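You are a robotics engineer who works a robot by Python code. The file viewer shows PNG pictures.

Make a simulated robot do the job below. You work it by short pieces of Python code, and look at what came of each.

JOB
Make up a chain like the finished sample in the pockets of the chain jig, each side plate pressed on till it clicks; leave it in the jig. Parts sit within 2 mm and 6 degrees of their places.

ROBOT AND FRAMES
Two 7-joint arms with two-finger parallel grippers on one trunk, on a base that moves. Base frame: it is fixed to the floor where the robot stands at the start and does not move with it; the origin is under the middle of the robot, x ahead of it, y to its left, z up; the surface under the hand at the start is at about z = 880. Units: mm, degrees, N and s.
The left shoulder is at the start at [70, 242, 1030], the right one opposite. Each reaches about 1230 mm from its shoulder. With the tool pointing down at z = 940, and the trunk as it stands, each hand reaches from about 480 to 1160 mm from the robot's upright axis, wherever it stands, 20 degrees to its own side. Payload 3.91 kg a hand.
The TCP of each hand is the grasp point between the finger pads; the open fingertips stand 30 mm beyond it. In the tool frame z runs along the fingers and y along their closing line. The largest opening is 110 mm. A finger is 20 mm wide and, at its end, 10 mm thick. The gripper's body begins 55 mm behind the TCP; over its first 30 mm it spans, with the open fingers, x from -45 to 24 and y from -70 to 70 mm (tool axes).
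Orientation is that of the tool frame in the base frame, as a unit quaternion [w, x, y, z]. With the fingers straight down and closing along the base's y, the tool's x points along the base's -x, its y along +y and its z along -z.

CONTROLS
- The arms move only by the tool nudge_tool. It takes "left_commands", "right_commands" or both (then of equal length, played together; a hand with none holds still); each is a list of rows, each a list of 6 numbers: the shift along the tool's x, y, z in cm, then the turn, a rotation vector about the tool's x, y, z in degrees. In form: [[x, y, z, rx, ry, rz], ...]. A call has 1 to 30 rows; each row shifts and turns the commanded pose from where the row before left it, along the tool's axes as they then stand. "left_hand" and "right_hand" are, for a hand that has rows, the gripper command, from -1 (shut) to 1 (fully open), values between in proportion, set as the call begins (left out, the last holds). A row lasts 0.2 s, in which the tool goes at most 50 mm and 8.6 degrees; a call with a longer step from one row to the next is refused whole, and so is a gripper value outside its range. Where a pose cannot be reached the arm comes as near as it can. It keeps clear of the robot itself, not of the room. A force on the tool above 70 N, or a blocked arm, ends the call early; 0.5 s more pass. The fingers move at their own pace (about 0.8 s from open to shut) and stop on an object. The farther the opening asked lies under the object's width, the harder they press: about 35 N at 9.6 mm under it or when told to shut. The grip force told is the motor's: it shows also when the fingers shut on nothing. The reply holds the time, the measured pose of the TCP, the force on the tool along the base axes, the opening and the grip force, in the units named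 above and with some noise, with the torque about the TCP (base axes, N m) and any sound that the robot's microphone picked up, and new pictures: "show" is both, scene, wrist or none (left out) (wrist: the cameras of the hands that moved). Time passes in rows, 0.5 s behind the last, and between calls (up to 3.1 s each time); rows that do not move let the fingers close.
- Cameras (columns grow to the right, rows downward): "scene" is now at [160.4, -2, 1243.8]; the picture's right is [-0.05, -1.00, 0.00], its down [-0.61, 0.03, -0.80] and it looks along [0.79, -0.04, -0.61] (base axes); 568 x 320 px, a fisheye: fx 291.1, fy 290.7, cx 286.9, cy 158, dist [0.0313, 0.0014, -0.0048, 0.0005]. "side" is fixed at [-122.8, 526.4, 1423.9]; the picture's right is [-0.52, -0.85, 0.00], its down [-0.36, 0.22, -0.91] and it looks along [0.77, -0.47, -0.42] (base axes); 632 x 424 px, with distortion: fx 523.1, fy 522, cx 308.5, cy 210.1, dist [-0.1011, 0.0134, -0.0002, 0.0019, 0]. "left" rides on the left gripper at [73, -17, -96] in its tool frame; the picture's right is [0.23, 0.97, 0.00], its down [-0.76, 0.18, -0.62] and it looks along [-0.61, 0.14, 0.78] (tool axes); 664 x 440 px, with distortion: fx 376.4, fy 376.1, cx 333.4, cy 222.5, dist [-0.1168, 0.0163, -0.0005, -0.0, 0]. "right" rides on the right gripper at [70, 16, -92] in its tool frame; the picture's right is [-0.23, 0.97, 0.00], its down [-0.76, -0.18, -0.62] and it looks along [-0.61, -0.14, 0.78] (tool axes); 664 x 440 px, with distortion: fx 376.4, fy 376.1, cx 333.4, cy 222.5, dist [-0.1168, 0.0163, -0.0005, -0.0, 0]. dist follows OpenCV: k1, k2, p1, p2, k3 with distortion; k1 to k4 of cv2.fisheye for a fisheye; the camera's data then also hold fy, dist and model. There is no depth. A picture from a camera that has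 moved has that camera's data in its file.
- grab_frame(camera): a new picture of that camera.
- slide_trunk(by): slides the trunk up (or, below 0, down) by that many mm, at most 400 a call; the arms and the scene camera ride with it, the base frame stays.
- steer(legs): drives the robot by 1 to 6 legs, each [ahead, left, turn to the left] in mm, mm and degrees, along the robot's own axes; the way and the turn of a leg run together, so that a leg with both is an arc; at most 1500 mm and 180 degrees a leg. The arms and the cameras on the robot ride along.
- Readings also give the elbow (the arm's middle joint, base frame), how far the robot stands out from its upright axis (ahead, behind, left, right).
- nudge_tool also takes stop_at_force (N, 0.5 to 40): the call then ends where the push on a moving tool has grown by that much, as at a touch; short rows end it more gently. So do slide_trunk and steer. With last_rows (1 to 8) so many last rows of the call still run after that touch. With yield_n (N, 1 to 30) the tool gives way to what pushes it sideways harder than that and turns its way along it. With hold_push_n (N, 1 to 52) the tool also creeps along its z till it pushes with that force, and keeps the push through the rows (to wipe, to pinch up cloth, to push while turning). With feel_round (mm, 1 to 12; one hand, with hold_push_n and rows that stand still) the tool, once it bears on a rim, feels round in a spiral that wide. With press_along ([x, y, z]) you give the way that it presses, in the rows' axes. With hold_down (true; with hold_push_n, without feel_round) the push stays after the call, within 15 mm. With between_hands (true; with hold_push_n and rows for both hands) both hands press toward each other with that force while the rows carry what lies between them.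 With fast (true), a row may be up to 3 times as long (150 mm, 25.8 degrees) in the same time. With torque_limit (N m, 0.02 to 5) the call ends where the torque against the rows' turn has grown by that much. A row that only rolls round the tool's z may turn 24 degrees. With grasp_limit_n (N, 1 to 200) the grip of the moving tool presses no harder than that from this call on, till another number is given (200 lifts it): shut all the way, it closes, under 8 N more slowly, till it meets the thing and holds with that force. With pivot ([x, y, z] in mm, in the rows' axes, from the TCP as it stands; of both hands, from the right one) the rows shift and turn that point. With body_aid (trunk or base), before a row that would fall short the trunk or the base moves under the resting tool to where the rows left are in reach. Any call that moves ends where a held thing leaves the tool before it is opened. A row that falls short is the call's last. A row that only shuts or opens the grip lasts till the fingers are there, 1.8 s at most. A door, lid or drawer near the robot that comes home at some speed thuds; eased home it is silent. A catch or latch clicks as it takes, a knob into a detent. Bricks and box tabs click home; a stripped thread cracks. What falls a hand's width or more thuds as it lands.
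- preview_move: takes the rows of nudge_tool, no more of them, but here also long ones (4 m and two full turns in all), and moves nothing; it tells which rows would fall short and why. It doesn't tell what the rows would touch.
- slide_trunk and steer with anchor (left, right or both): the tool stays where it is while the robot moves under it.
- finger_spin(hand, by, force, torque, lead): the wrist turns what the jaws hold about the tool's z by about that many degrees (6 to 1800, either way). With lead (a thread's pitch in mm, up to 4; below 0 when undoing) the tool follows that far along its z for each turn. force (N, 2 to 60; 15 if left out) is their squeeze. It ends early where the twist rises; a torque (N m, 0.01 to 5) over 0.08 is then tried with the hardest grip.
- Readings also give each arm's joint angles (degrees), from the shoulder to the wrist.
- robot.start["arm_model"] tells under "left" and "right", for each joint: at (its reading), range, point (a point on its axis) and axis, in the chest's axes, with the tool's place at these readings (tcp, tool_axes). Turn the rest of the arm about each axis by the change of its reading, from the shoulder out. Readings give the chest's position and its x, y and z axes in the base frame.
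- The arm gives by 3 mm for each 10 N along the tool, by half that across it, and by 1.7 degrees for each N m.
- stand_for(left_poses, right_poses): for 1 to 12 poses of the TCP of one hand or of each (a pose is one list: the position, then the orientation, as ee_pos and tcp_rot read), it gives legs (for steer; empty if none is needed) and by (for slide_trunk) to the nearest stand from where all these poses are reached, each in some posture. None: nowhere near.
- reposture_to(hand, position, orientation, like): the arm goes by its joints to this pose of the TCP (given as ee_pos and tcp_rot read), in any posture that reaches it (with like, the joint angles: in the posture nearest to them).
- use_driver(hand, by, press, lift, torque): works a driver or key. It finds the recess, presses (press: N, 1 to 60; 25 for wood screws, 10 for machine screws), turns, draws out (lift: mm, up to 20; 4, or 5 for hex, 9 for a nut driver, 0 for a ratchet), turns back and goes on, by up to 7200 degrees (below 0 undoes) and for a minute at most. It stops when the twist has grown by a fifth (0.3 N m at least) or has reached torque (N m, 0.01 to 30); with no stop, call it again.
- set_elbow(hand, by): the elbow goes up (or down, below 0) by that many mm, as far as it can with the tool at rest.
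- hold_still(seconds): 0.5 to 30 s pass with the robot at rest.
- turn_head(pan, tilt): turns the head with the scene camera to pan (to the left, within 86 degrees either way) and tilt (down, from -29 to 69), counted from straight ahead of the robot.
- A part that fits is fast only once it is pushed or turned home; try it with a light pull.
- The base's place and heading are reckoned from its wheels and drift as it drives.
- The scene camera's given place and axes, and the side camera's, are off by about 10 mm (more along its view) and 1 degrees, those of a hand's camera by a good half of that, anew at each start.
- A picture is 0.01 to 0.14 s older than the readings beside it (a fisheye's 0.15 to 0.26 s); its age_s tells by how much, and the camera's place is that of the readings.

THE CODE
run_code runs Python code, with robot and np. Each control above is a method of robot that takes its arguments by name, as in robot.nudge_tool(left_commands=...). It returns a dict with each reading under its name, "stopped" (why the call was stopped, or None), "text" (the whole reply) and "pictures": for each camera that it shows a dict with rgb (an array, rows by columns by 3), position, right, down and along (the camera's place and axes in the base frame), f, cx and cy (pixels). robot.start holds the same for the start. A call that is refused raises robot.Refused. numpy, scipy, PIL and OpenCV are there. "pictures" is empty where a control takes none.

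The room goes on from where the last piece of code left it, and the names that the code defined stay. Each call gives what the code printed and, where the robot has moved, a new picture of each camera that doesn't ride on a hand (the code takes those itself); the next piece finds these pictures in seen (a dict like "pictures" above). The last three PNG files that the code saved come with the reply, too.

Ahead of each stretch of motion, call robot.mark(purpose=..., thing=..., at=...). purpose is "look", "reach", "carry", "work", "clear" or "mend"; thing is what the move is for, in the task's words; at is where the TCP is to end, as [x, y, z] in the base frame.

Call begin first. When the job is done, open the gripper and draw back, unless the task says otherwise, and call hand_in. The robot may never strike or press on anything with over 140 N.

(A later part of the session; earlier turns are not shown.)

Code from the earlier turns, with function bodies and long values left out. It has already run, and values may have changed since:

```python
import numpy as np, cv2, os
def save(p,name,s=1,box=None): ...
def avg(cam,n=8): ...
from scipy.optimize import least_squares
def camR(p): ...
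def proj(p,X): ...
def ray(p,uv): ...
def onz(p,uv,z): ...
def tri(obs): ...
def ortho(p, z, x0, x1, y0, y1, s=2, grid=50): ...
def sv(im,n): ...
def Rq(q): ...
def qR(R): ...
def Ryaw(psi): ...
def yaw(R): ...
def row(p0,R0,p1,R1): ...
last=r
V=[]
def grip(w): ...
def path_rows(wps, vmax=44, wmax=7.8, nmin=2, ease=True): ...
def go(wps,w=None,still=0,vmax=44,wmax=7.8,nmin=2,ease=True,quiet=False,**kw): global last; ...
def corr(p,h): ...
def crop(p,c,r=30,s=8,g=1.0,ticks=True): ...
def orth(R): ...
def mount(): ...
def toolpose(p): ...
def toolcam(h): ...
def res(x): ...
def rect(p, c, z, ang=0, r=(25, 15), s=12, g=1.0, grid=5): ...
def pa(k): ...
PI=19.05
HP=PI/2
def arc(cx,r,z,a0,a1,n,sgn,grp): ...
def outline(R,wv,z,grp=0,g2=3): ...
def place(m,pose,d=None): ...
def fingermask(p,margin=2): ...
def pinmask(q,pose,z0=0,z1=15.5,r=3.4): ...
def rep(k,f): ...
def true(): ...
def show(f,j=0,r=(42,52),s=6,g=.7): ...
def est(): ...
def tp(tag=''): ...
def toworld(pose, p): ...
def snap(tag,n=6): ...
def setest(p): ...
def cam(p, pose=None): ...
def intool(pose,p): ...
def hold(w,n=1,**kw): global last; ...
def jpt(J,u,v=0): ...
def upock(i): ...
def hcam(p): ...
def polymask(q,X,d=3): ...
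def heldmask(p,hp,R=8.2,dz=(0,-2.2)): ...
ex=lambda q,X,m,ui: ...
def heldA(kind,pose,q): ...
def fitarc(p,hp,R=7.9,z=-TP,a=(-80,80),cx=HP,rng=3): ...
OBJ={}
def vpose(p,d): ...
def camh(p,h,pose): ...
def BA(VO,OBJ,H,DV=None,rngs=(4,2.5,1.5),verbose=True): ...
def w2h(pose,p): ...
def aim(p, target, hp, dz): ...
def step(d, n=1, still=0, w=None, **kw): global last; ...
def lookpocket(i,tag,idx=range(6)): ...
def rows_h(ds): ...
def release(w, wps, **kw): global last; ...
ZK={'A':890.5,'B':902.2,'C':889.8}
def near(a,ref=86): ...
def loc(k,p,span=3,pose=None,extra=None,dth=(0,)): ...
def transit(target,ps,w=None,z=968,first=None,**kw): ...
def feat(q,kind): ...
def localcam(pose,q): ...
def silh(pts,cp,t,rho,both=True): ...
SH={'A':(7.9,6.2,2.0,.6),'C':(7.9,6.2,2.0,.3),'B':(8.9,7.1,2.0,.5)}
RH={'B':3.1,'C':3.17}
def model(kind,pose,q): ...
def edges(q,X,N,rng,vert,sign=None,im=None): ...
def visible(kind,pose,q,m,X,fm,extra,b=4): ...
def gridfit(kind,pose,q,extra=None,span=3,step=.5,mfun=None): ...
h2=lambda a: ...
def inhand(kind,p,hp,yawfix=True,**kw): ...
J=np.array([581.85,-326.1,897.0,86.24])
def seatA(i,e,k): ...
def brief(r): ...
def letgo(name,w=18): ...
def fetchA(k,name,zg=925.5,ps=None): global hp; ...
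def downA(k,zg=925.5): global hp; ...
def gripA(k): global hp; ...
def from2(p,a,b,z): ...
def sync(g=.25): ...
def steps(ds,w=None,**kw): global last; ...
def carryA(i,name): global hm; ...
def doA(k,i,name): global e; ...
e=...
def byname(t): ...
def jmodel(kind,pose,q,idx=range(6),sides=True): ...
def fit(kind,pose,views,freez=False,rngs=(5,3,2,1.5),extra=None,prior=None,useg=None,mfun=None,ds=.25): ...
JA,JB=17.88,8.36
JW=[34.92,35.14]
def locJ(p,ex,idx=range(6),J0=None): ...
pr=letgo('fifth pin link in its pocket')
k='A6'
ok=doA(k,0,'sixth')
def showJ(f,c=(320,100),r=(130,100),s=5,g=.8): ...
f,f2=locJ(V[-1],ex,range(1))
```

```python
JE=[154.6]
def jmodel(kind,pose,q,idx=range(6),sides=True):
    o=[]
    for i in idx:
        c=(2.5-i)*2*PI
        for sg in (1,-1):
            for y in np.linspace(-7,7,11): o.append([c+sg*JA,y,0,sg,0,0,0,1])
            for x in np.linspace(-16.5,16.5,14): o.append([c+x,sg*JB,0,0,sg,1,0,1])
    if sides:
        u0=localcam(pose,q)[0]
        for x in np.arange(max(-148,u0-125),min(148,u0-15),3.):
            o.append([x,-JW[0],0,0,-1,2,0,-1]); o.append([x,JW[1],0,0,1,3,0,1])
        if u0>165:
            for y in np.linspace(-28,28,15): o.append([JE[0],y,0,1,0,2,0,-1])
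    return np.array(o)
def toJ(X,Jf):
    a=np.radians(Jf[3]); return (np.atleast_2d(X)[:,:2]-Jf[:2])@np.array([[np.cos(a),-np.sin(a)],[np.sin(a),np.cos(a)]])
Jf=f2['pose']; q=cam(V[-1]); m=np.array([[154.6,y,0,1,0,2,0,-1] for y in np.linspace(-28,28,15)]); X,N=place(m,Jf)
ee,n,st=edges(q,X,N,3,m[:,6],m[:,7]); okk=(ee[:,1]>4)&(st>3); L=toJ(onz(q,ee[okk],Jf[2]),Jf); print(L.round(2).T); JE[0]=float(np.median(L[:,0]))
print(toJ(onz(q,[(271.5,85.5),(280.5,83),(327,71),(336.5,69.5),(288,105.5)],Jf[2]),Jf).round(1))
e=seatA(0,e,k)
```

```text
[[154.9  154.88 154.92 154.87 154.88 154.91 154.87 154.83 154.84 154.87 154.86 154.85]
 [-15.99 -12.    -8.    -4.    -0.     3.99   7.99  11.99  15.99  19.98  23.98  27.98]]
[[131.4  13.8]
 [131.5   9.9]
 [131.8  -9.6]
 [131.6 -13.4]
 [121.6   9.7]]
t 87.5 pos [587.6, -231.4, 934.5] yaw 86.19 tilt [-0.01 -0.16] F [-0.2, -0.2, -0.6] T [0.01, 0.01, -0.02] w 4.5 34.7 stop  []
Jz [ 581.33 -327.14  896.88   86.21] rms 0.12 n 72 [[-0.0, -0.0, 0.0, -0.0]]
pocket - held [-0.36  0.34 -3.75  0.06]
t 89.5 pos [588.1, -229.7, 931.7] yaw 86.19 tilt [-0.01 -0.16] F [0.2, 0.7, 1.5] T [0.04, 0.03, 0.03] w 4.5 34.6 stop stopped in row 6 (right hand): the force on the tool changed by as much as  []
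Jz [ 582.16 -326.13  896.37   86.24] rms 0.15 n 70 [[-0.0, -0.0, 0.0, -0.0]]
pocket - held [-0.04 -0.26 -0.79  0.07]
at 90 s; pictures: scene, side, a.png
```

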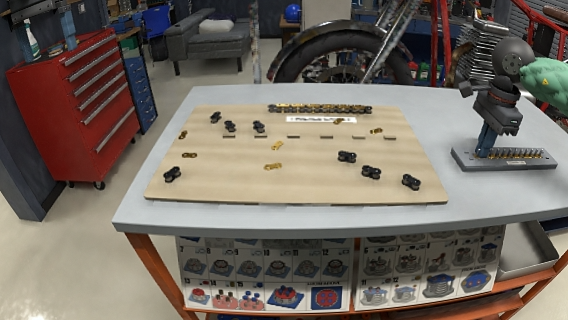

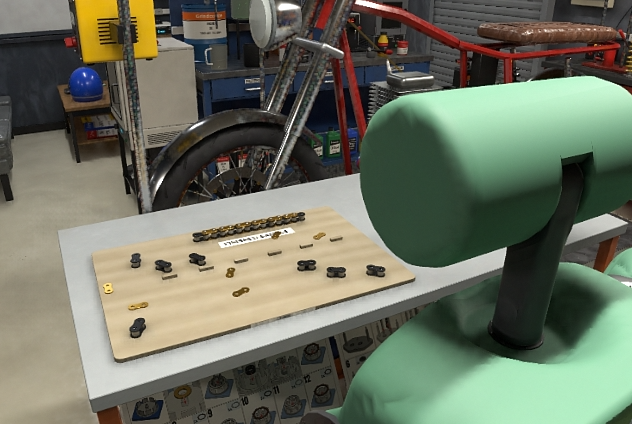

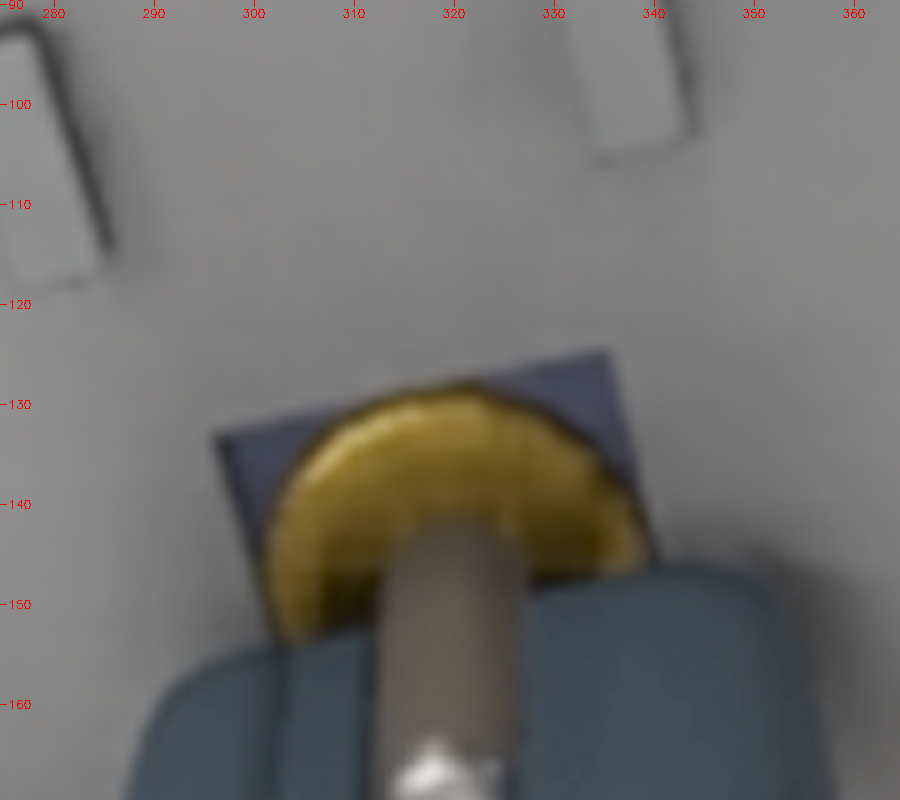

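```python
pr=letgo('sixth pin link in its pocket',27)
rels=[p for p in V if p['tag']=='rel']
ims=[]
for p,i in zip(rels,(4,3,2,1,0)):
    q=cam(p); Pk=np.r_[jpt(J,upock(i)),J[2],J[3]]
    hm=polymask(q,np.vstack([place(np.array(outline(8.2,8.2,z)),Pk)[0] for z in (0,1)]),2)
    f,f2=locJ(p,ex,range(i+1)); Jf=f2['pose']; rep('J',f2)
    ims.append(np.hstack([rect(q,jpt(Jf,upock(i)),Jf[2]+z,Jf[3],(24,11),13,.7) for z in (0,18)]))
sv(np.vstack(ims),'a.png'); save(pr,'b.png',2)
```

```text
t 90.1 pos [587.1, -231.5, 932.0] yaw 86.19 tilt [ 0.08 -0.08] F [0.2, -0.4, -0.4] T [-0.01, 0.02, -0.02] w 26.6 0.0 stop  []
J [ 582.13 -326.39  897.57   86.24] rms 0.14 n 128 [[0.01, 0.0, 0.0, 0.0]]
J [ 582.11 -326.45  896.84   86.18] rms 0.13 n 127 [[0.01, 0.0, 0.0, -0.0]]
J [ 582.08 -326.96  897.88   86.19] rms 0.18 n 125 [[0.02, 0.0, 0.0, 0.0]]
J [ 582.03 -325.83  897.64   86.23] rms 0.15 n 114 [[-0.0, 0.0, -0.0, -0.0]]
J [ 581.75 -326.76  897.33   86.33] rms 0.17 n 58 [[-0.01, -0.0, 0.0, 0.0]]
at 90 s; pictures: scene, side, a.png, b.png
```

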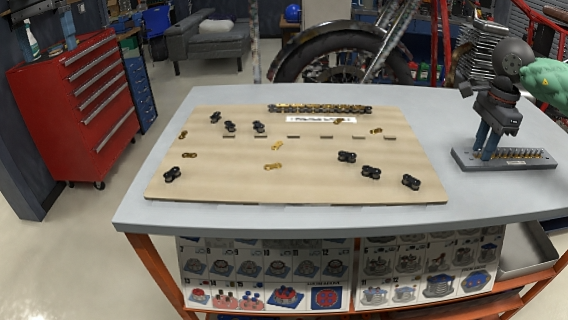

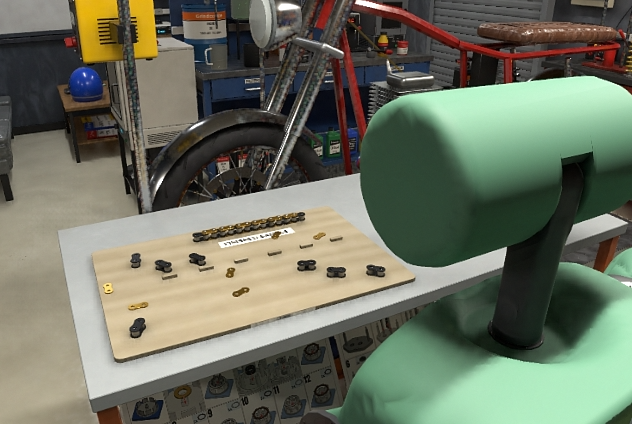

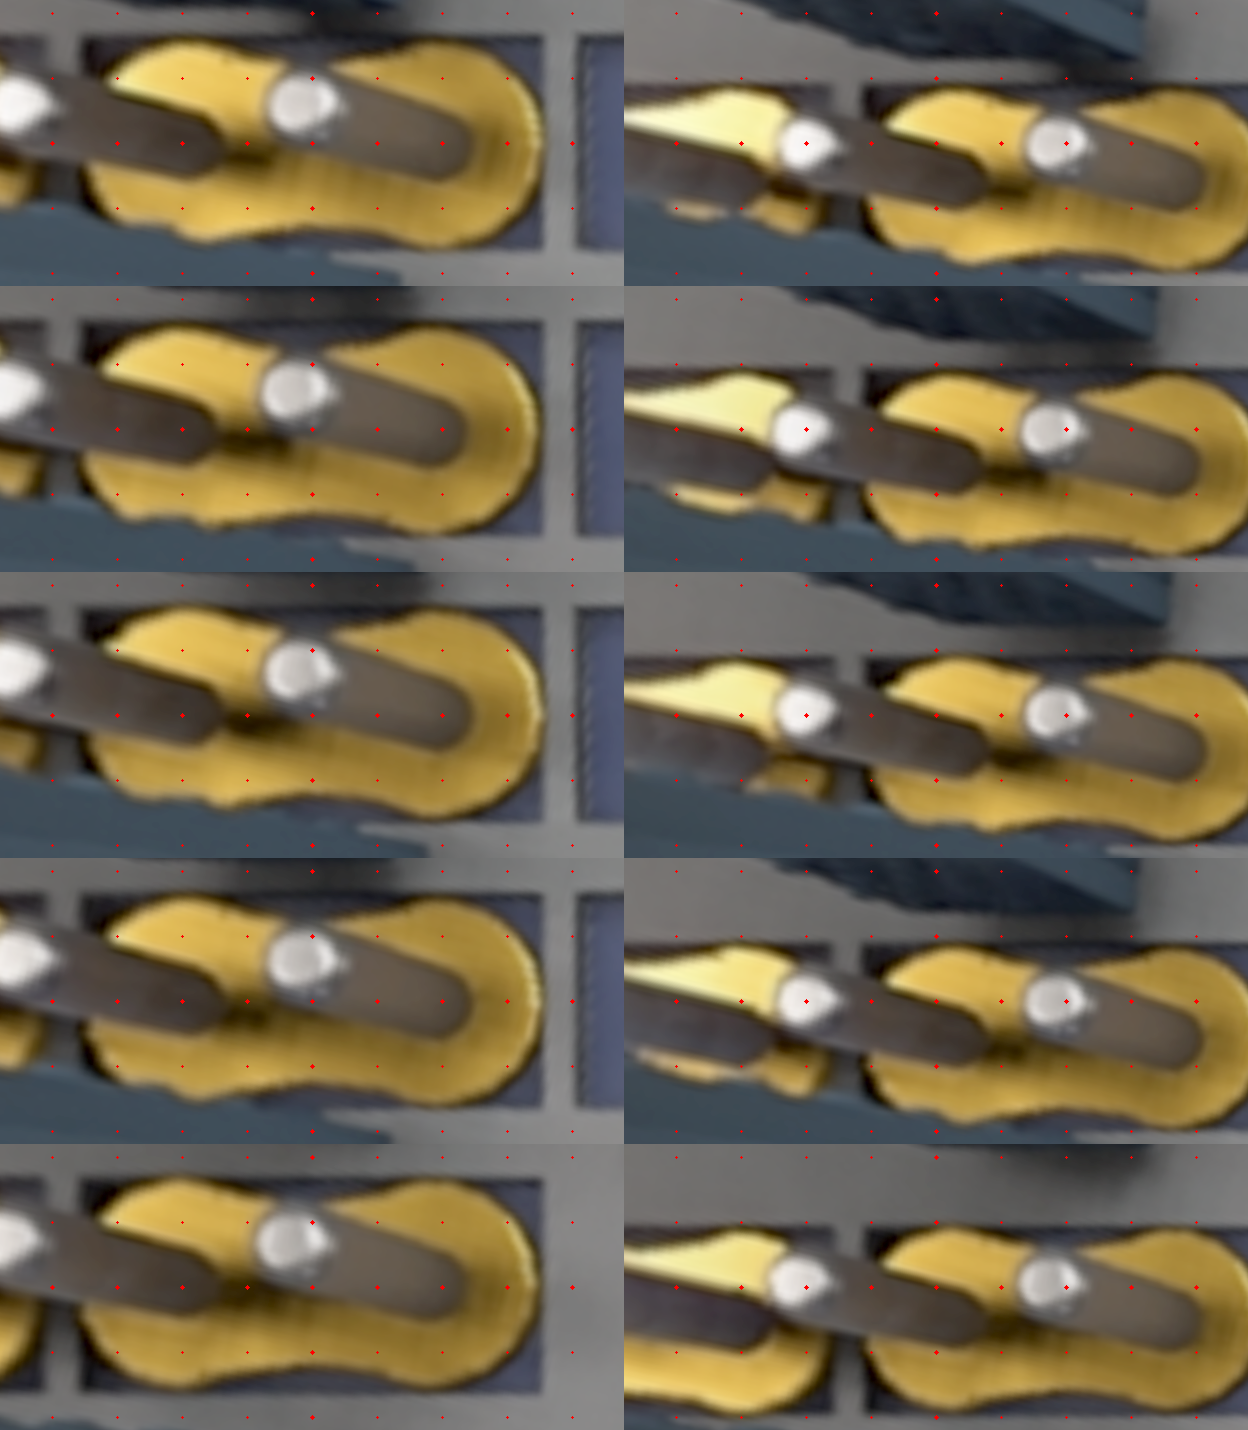

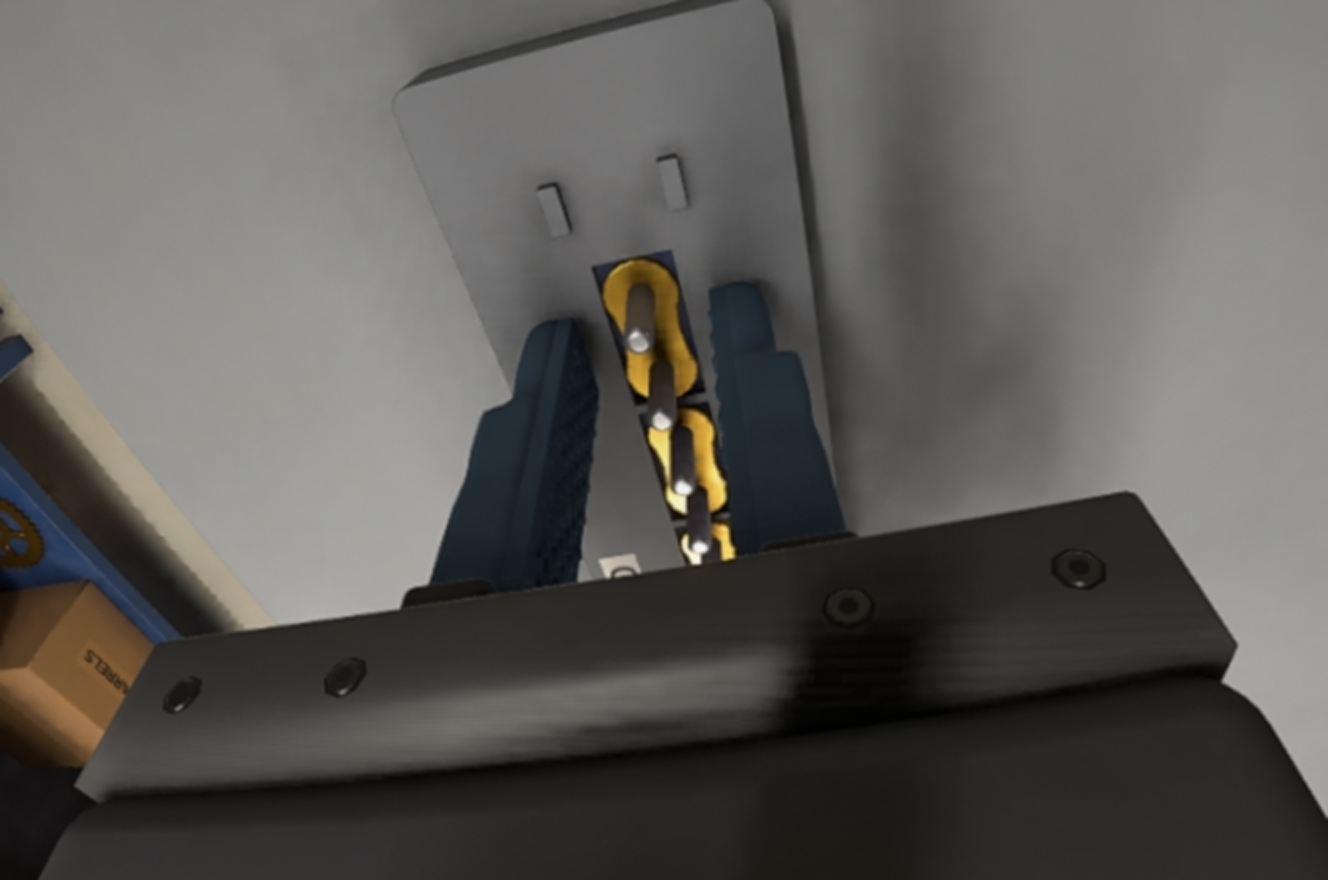

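```python
def fetch(k,thing,zg,zh,w,ps=None,first=955,dth=(0,),span=4):
    o=OBJ[k]; ps=near(o[3]) if ps is None else ps
    robot.mark(purpose="reach",thing=thing,at=[float(o[0]),float(o[1]),zg])
    transit([o[0],o[1],zh],ps,w=w,first=first); tp()
    p=snap(k+'hover'); f=loc(k,p,span=span,dth=dth); o=f['pose']; OBJ[k]=o.copy(); print(w2h(o,p).round(2))
    return f
k='B1'; f=fetch(k,'first inner link',922.3,943,28)
sv(show(f,0,(50,60),8,.55),'a.png'); save(V[-1],'b.png',2)
```

```text
t 93.1 pos [526.4, -25.7, 943.3] yaw 38.54 tilt [-0.11 -0.04] F [-0.2, 0.3, 0.0] T [0.01, -0.01, -0.02] w 27.7 0.0 stop  []
 est [526.08 -26.48 943.01] yaw 38.53 tilt [-0.08 -0.03] err [0.66 0.39 0.01] 0.14
B1 [525.86 -27.29 902.2   38.68] rms 0.47 n 89 [[-0.11, 0.02, 0.0, -0.06]]
[ -0.61  -0.51 -40.81   0.15]
at 93 s; pictures: scene, side, a.png, b.png
```

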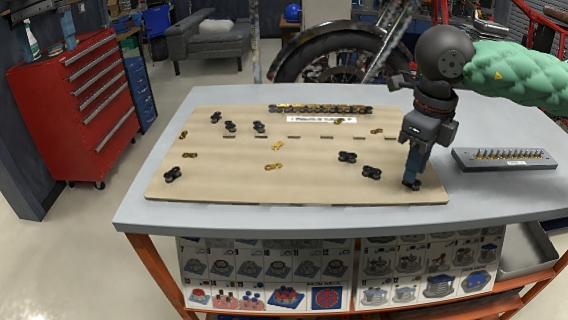

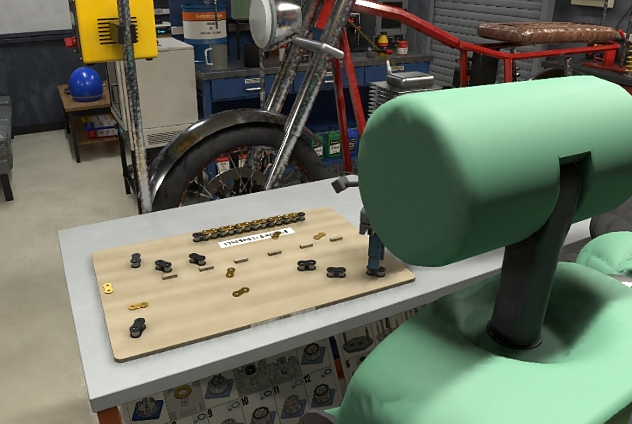

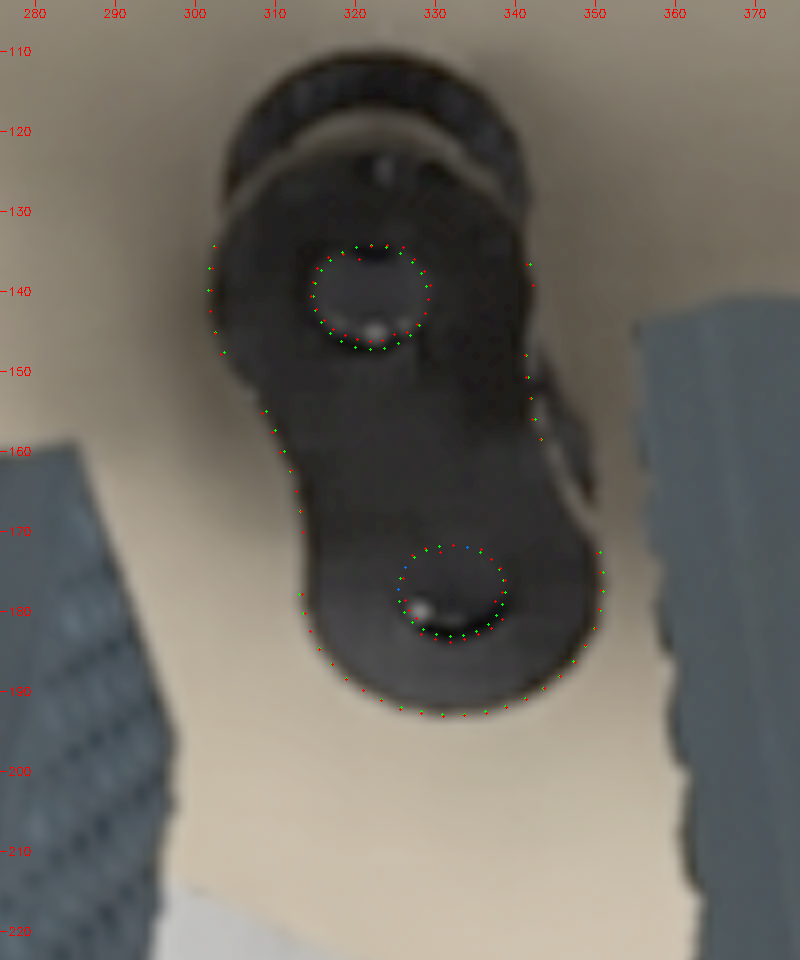

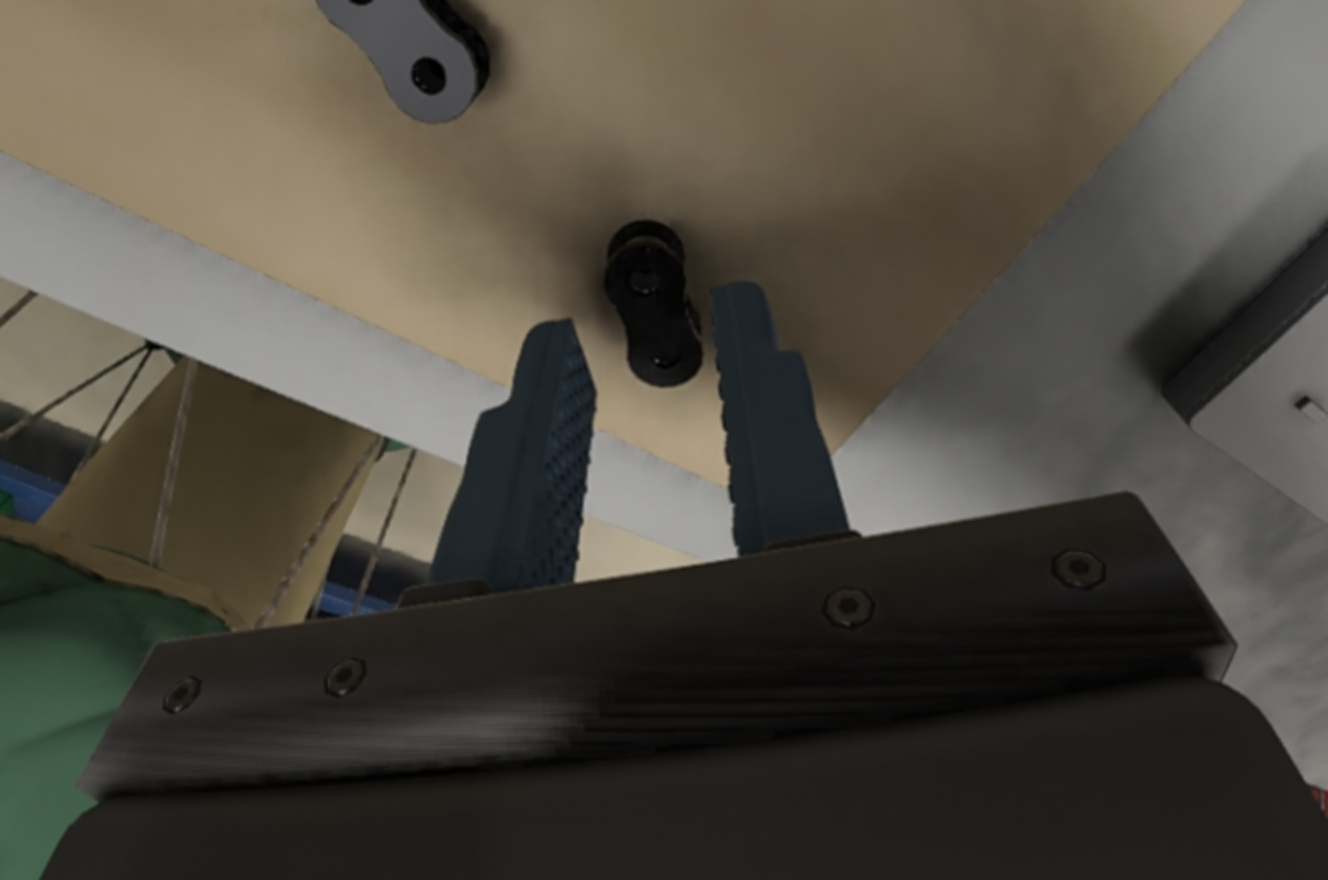

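```python
HB=[14.0]; SH['B']=(8.8,7.05,2.0,.5); RH['B']=3.05
_model0=model
def model(kind,pose,q):
    m=_model0(kind,pose,q)
    if kind!='B': return m
    cp=localcam(pose,q); R,wv,t,rho=SH['B']; pts=[]
    for v in outline(R,wv,-(HB[0]-t)):
        d=cp-v[:3]; dn=d[:2]/np.linalg.norm(d[:2])
        if v[5]==0 and v[3]*dn[0]+v[4]*dn[1]>.55: pts.append(v[:5]+(2,))
    lo=np.array(silh(pts,cp,t,rho,True)).reshape(-1,7)
    if len(lo):
        X,_=place(lo,pose); uv=proj(q,X); top=cv2.convexHull(proj(q,place(np.array(outline(R+.6,R,0)),pose)[0]).astype(np.float32))
        lo=lo[[cv2.pointPolygonTest(top,(float(a),float(b)),False)<0 for a,b in uv]]
    return np.vstack([m,lo])
for k_,i in (('B1',-1),('B3',3),('B3',4),('B2',4),('B2',3),('B7',[j for j,p in enumerate(V) if p['tag']=='A4hover'][0])):
    q=cam(V[i]); o=OBJ[k_].copy(); o[2]=902.2; f=fit('B',gridfit('B',o,q),[q],rngs=(3,2,1.5,1.5),ds=np.array([.3,.3,3,.3])); rep(k_,f)
    cp=localcam(f['pose'],q); print('   tan',np.hypot(*cp[:2])/cp[2])
o=OBJ[k]; sync(); go([([o[0],o[1],931],o[3]),([o[0],o[1],922.5],o[3])],vmax=10)
p=snap(k+'down'); f=loc(k,p); hp=w2h(f['pose'],p); print(hp.round(2))
sv(show(f,0,(50,60),8,.55),'a.png')
```

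```text
B1 [525.85 -27.29 902.2   38.7 ] rms 0.44 n 102 [[-0.03, -0.03, -0.19, -0.03]]
   tan 0.5573992568062426
B3 [610.78  75.56 902.2   67.73] rms 0.34 n 99 [[-0.11, 0.16, -0.16, 0.02]]
   tan 1.0522698587345782
B3 [610.12  76.02 902.2   67.56] rms 0.32 n 99 [[-0.03, 0.18, -0.18, 0.16]]
   tan 1.205096855143516
B2 [559.57  41.28 902.2   57.52] rms 0.36 n 99 [[-0.12, -0.0, -0.24, 0.13]]
   tan 1.306751550232449
B2 [560.35  40.77 902.2   57.24] rms 0.27 n 99 [[-0.12, 0.17, -0.27, -0.0]]
   tan 1.136988284380389
B7 [580.8  415.18 902.2  141.64] rms 0.40 n 98 [[0.27, 0.4, -0.39, 0.61]]
   tan 0.8830885686166091
t 94.2 pos [526.1, -26.3, 922.6] yaw 38.54 tilt [-0.11 -0.04] F [0.2, 1.5, -0.3] T [-0.01, 0.0, 0.02] w 27.7 0.0 stop  []
B1 [526.13 -26.39 902.2   38.55] rms 0.50 n 104 [[0.01, -0.13, -0.19, 0.11]]
[  0.2   -0.19 -20.28   0.1 ]
at 94 s; pictures: scene, side, a.png
```

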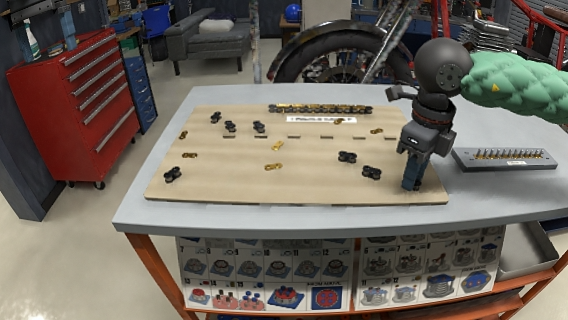

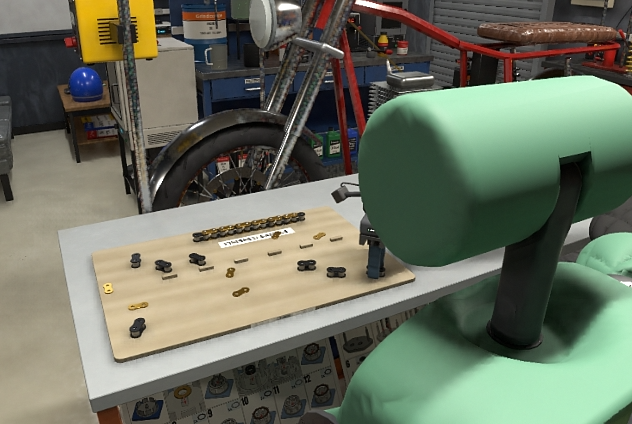

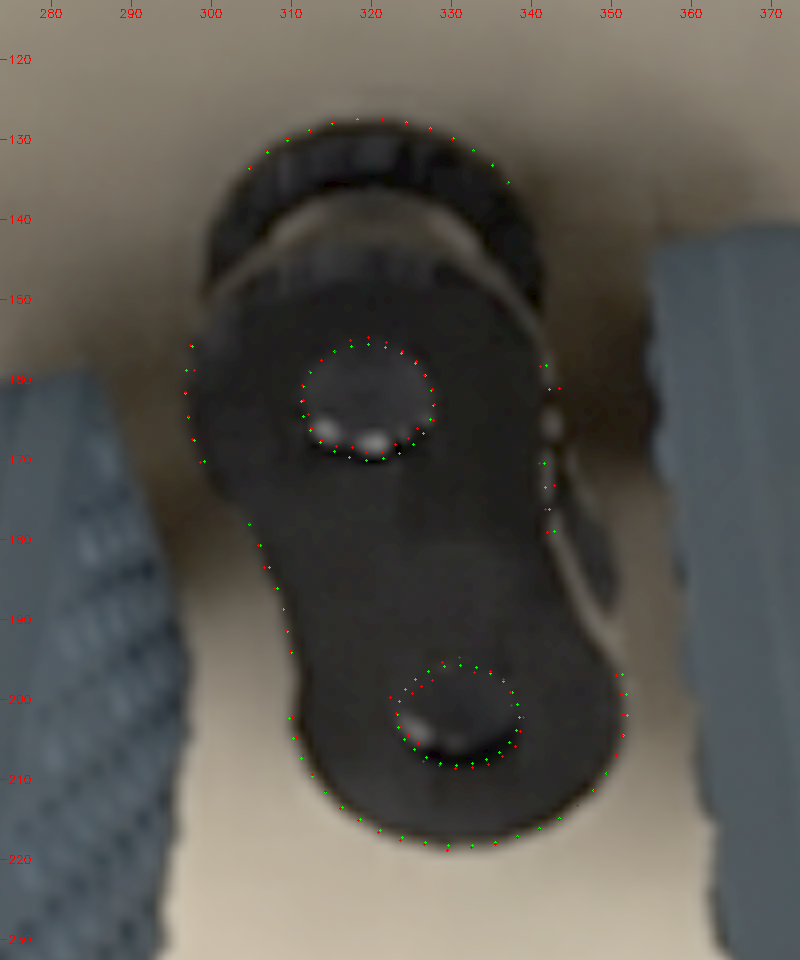

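```python
HB[0]=13.8; PT=18.6
def ulink(j): return (3-j)*2*PI      # inner link j: 0 left end ... 6 right end
def gripB(k):
    global hp
    z0=hp[2]; hold(0); p=snap(k+'grip'); hp[2]=(z0+(ZK['B']-p['est'][0][2]))/2
    fh=inhand('B',p,hp,yawfix=False); hp=fh['pose']; return fh
def carryB(j,name,gap=7):
    Pk=jpt(J,ulink(j)); pos,ps=aim(None,np.r_[Pk,J[2]+HB[0],J[3]],hp,PT+gap)
    robot.mark(purpose="carry",thing=name+" inner link onto its pins in the chain jig",at=[float(pos[0]),float(pos[1]),float(pos[2]-PT-gap)])
    transit(pos,ps,first=950,z=978); tp()
fh=gripB(k)
if abs(hp[3])<1.5 and abs(hp[0])<1.5:
    carryB(6,'first'); p=snap(k+'hov'); fh2=inhand('B',p,hp,yawfix=False)
    sv(np.hstack([show(fh,0,(40,60),7,.55),show(fh2,0,(40,60),7,.55)]),'a.png'); save(p,'b.png',2)
else: sv(show(fh,0,(40,60),7,.55),'a.png')
```

```text
t 95.0 pos [526.0, -26.6, 922.5] yaw 38.54 tilt [-0.11 -0.04] F [-0.1, 0.7, 1.0] T [0.03, 0.0, 0.0] w 17.6 34.9 stop  []
held [  0.37  -0.05 -20.25   0.17] rms 0.42 n 73 [[0.08, -0.07, -0.13, 0.0]]
t 98.7 pos [573.6, -440.8, 955.8] yaw 86.03 tilt [-0.16  0.01] F [-0.1, -1.2, -0.4] T [-0.03, -0.02, 0.0] w 17.6 35.1 stop  []
 est [ 574.34 -440.57  955.83] yaw 86.02 tilt [-0.07 -0.01] err [ 0.06 -0.05 -0.82] -0.04
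held [  0.27   0.09 -20.25   0.73] rms 0.37 n 72 [[0.31, -0.11, 0.04, 0.0]]
at 99 s; pictures: scene, side, a.png, b.png
```

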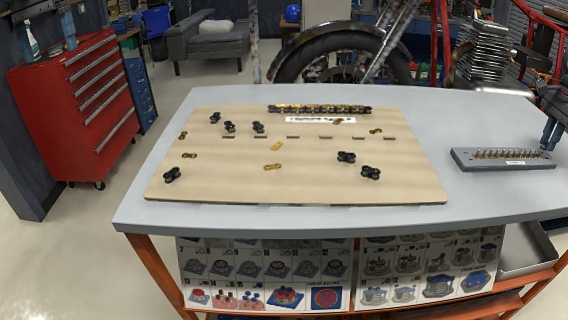

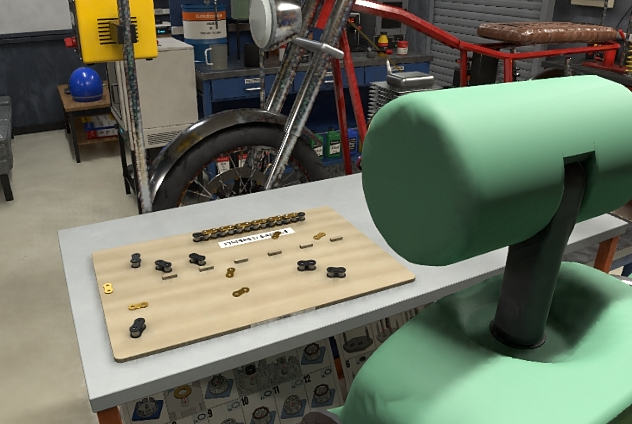

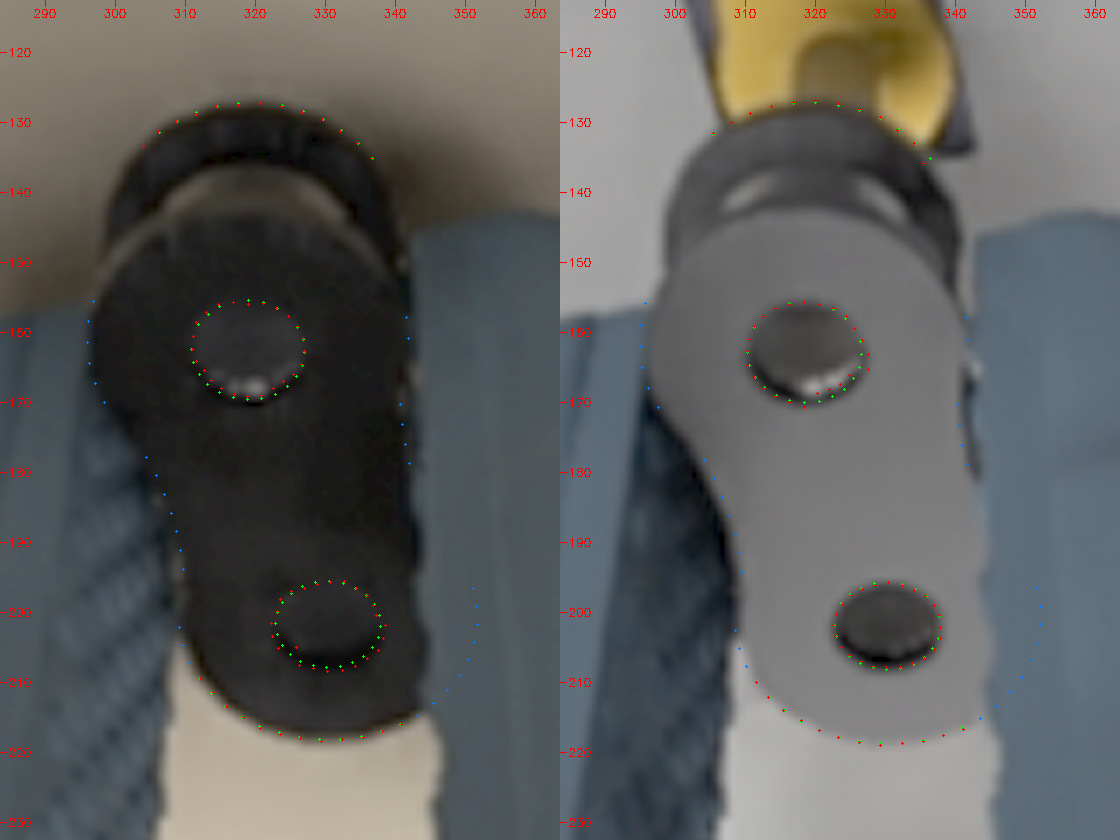

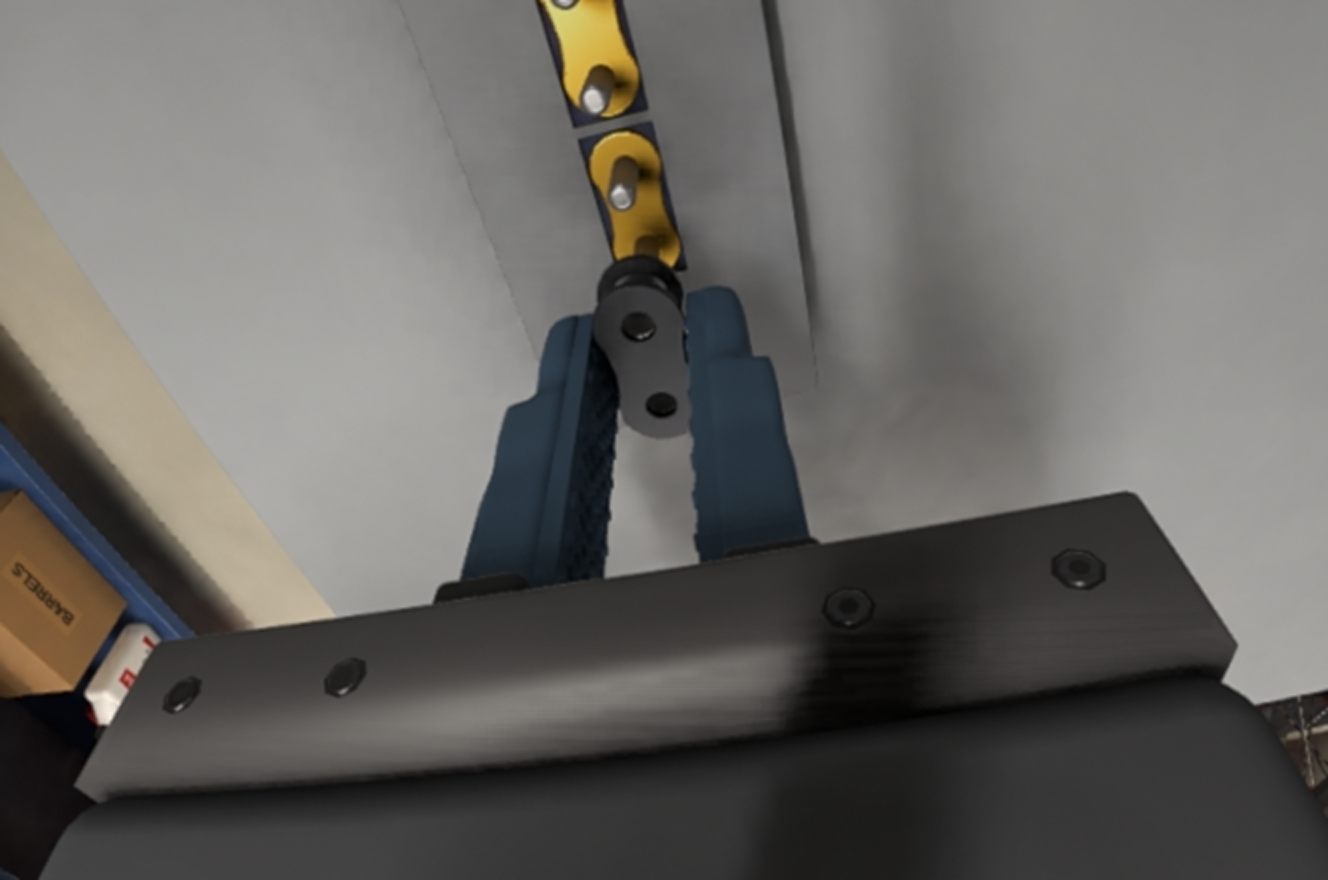

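```python
def jmodel2(kind,pose,q,sides=True):
    o=[]
    for i in range(6):
        c=(2.5-i)*2*PI
        for sg in (1,-1):
            for y in (-7.2,-6.4,-5.6,-4.8,-4,4,4.8,5.6,6.4,7.2): o.append([c+sg*JA,y,0,sg,0,0,0,1])
            for x in (-16.8,-15.8,-14.8,-3.5,-1.8,0,1.8,3.5,14.8,15.8,16.8): o.append([c+x,sg*JB,0,0,sg,1,0,1])
    if sides: o+=jmodel(kind,pose,q,[]).tolist()
    return np.array(o)
def scenemask(p,Jp,heldX=None,links=(),plates=()):
    q=cam(p); m=np.zeros((440,664),np.uint8)
    def add(X,d):
        c=(X-q['position'])@q['along']
        if np.all(c/np.linalg.norm(X-q['position'],axis=1)>.6): m[:]|=polymask(q,X,d)
    for i in range(6):
        for cx in (HP,-HP): add(place(np.array(arc(upock(i)+cx,3.0,0,0,360,12,1,0)+arc(upock(i)+cx,3.0,PT,0,360,12,1,0)),Jp)[0],2)
    for j in links:
        for cx in (HP,-HP): add(place(np.array(arc(ulink(j)+cx,9.1,0,0,360,16,1,0)+arc(ulink(j)+cx,9.1,HB[0],0,360,16,1,0)),Jp)[0],2)
    if heldX is not None: m|=polymask(hcam(p),heldX,3)
    return m
def locJ2(p,heldX=None,links=()):
    q=cam(p); Jp=J.copy()
    for it in range(2):
        mk=scenemask(p,Jp,heldX,links); exx=lambda q,X,m,ui: mk[ui[:,1],ui[:,0]]==0
        if it==0:
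            Jp=gridfit('J',Jp,q,exx,2.4,.4,mfun=lambda k,po,q: jmodel2(k,po,q,False))
            Jp=fit('J',Jp,[q],extra=exx,rngs=(4,2.5),mfun=jmodel2,freez=.3,ds=np.array([.04]*4))['pose']
        else: f=fit('J',Jp,[q],extra=exx,rngs=(2,1.5,1.5),freez=True,mfun=jmodel2,ds=np.array([.03]*4))
    return f
def heldB(): return np.vstack([place(np.array(outline(9,9,z)),hp)[0] for z in (0,-HB[0])])
def drawpins(im,M,q,Jf,z=None,r=2.1,col=(0,255,255)):
    for i in range(6):
        for cx in (HP,-HP):
            X=place(np.array(arc(upock(i)+cx,r,PT if z is None else z,0,360,12,1,0)),Jf)[0]
            if np.all((X-q['position'])@q['along']/np.linalg.norm(X-q['position'],axis=1)>.6):
                for a in proj(q,X): cv2.circle(im,tuple(np.round(M@np.r_[a,1]).astype(int).tolist()),1,col,-1)
def showJ(f,c=(315,110),r=(60,110),s=5,g=.7):
    q=f['views'][0]; ok,e,_,_,m=f['ob'][0]; X,_=place(m,f['pose'],f['D'][0]); uv=proj(q,X); im,M=crop(q,c,r,s,g)
    for a,b,k in zip(uv,e,ok):
        if k:
            cv2.circle(im,tuple(np.round(M@np.r_[a,1]).astype(int).tolist()),1,(0,255,0),-1); cv2.circle(im,tuple(np.round(M@np.r_[b,1]).astype(int).tolist()),1,(255,0,0),-1)
    drawpins(im,M,q,f['pose']); return im
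def looklink(j,tag,p=None):
    p=snap(tag) if p is None else p; f=locJ2(p,heldB(),range(j+1,7)); rep('J',f); Jf=f['pose']
    tg=w2h(np.r_[jpt(Jf,ulink(j)),Jf[2]+HB[0],Jf[3]],p); print('seat - held',(tg-hp).round(2)); return p,tg-hp,f
hp=(hp+fh2['pose'])/2
p,e,f=looklink(6,'',V[-1]); sv(showJ(f,r=(110,110)),'a.png')
```

```text
J [ 582.26 -326.2   897.67   86.28] rms 0.19 n 108 [[0.0, -0.03, 0.0, 0.0]]
seat - held [  0.04  -0.55 -24.11  -0.19]
at 99 s; pictures: a.png
```

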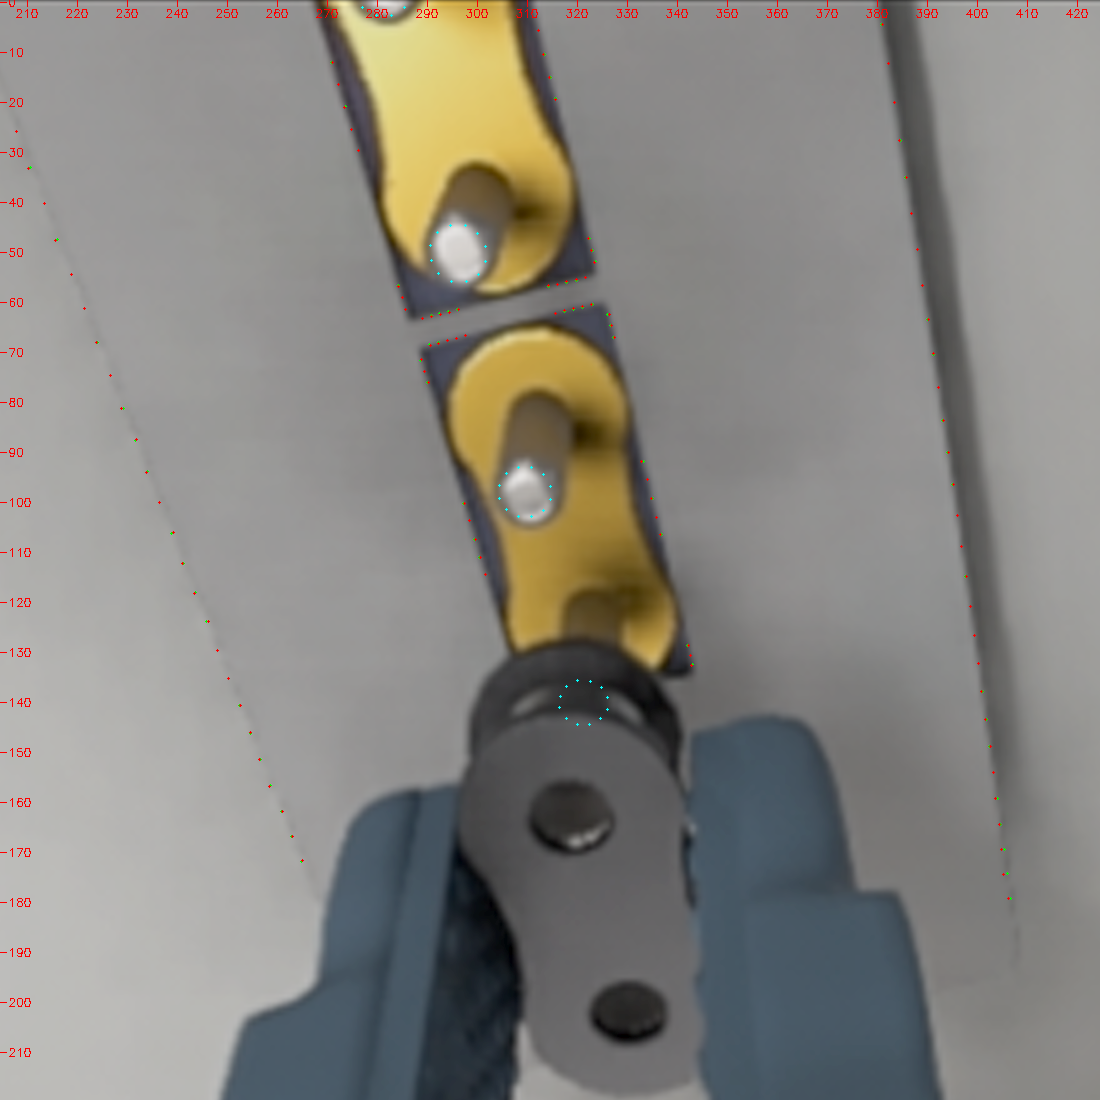

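```python
def approach(j,e,k,gap,look):
    dz=min(0,e[2]+gap)
    steps([(e[0]*.7,e[1]*.7,dz*.5,e[3]*.7 if abs(e[3])>.35 else 0),(e[0]*.3,e[1]*.3,dz*.5,e[3]*.3 if abs(e[3])>.35 else 0)])
    p,e,f=look(j,k+'low')
    if np.hypot(e[0],e[1])>.9:
        steps([(e[0]*.8,e[1]*.8,min(0,e[2]+gap-.5))]); p,e,f=look(j,k+'low2')
    return p,e,f
def seatB(j,e,k):
    p,e,f=approach(j,e,k,PT+1.8,looklink)
    rest=e[2]-1.2+4.6
    steps([(e[0]*.75,e[1]*.75,-.4),(0,0,-1.2),(0,0,-1.5),(0,0,-1.5)]+[(0,0,rest/6)]*5+[(0,0,rest/12)]*2,stop_at_force=5)
    p,e,f=looklink(j,k+'in'); fh=inhand('B',p,hp,yawfix=False)
    sv(np.hstack([showJ(f,(320,140),(60,90),5),show(fh,0,(40,90),5,.55)]),'a.png'); return e
e=seatB(6,e,k)
```

```text
t 99.4 pos [573.0, -441.3, 951.2] yaw 86.03 tilt [-0.16  0.01] F [-0.1, 0.7, -0.1] T [-0.04, 0.01, 0.02] w 17.6 35.5 stop  []
J [ 581.03 -326.81  896.75   86.24] rms 0.17 n 107 [[0.0, -0.02, 0.0, 0.0]]
seat - held [ -0.26  -0.39 -20.81  -0.2 ]
t 101.8 pos [573.9, -440.0, 931.0] yaw 86.03 tilt [-0.16  0.01] F [0.3, 0.0, 2.7] T [-0.05, -0.04, 0.01] w 17.6 34.4 stop  []
J [ 581.24 -326.34  896.5    86.17] rms 0.22 n 99 [[-0.01, -0.02, 0.01, -0.0]]
seat - held [-0.14  0.35 -0.45 -0.2 ]
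held [  0.29   0.09 -20.25   0.68] rms 0.40 n 68 [[0.41, -0.16, 0.09, 0.0]]
at 102 s; pictures: scene, side, a.png
```

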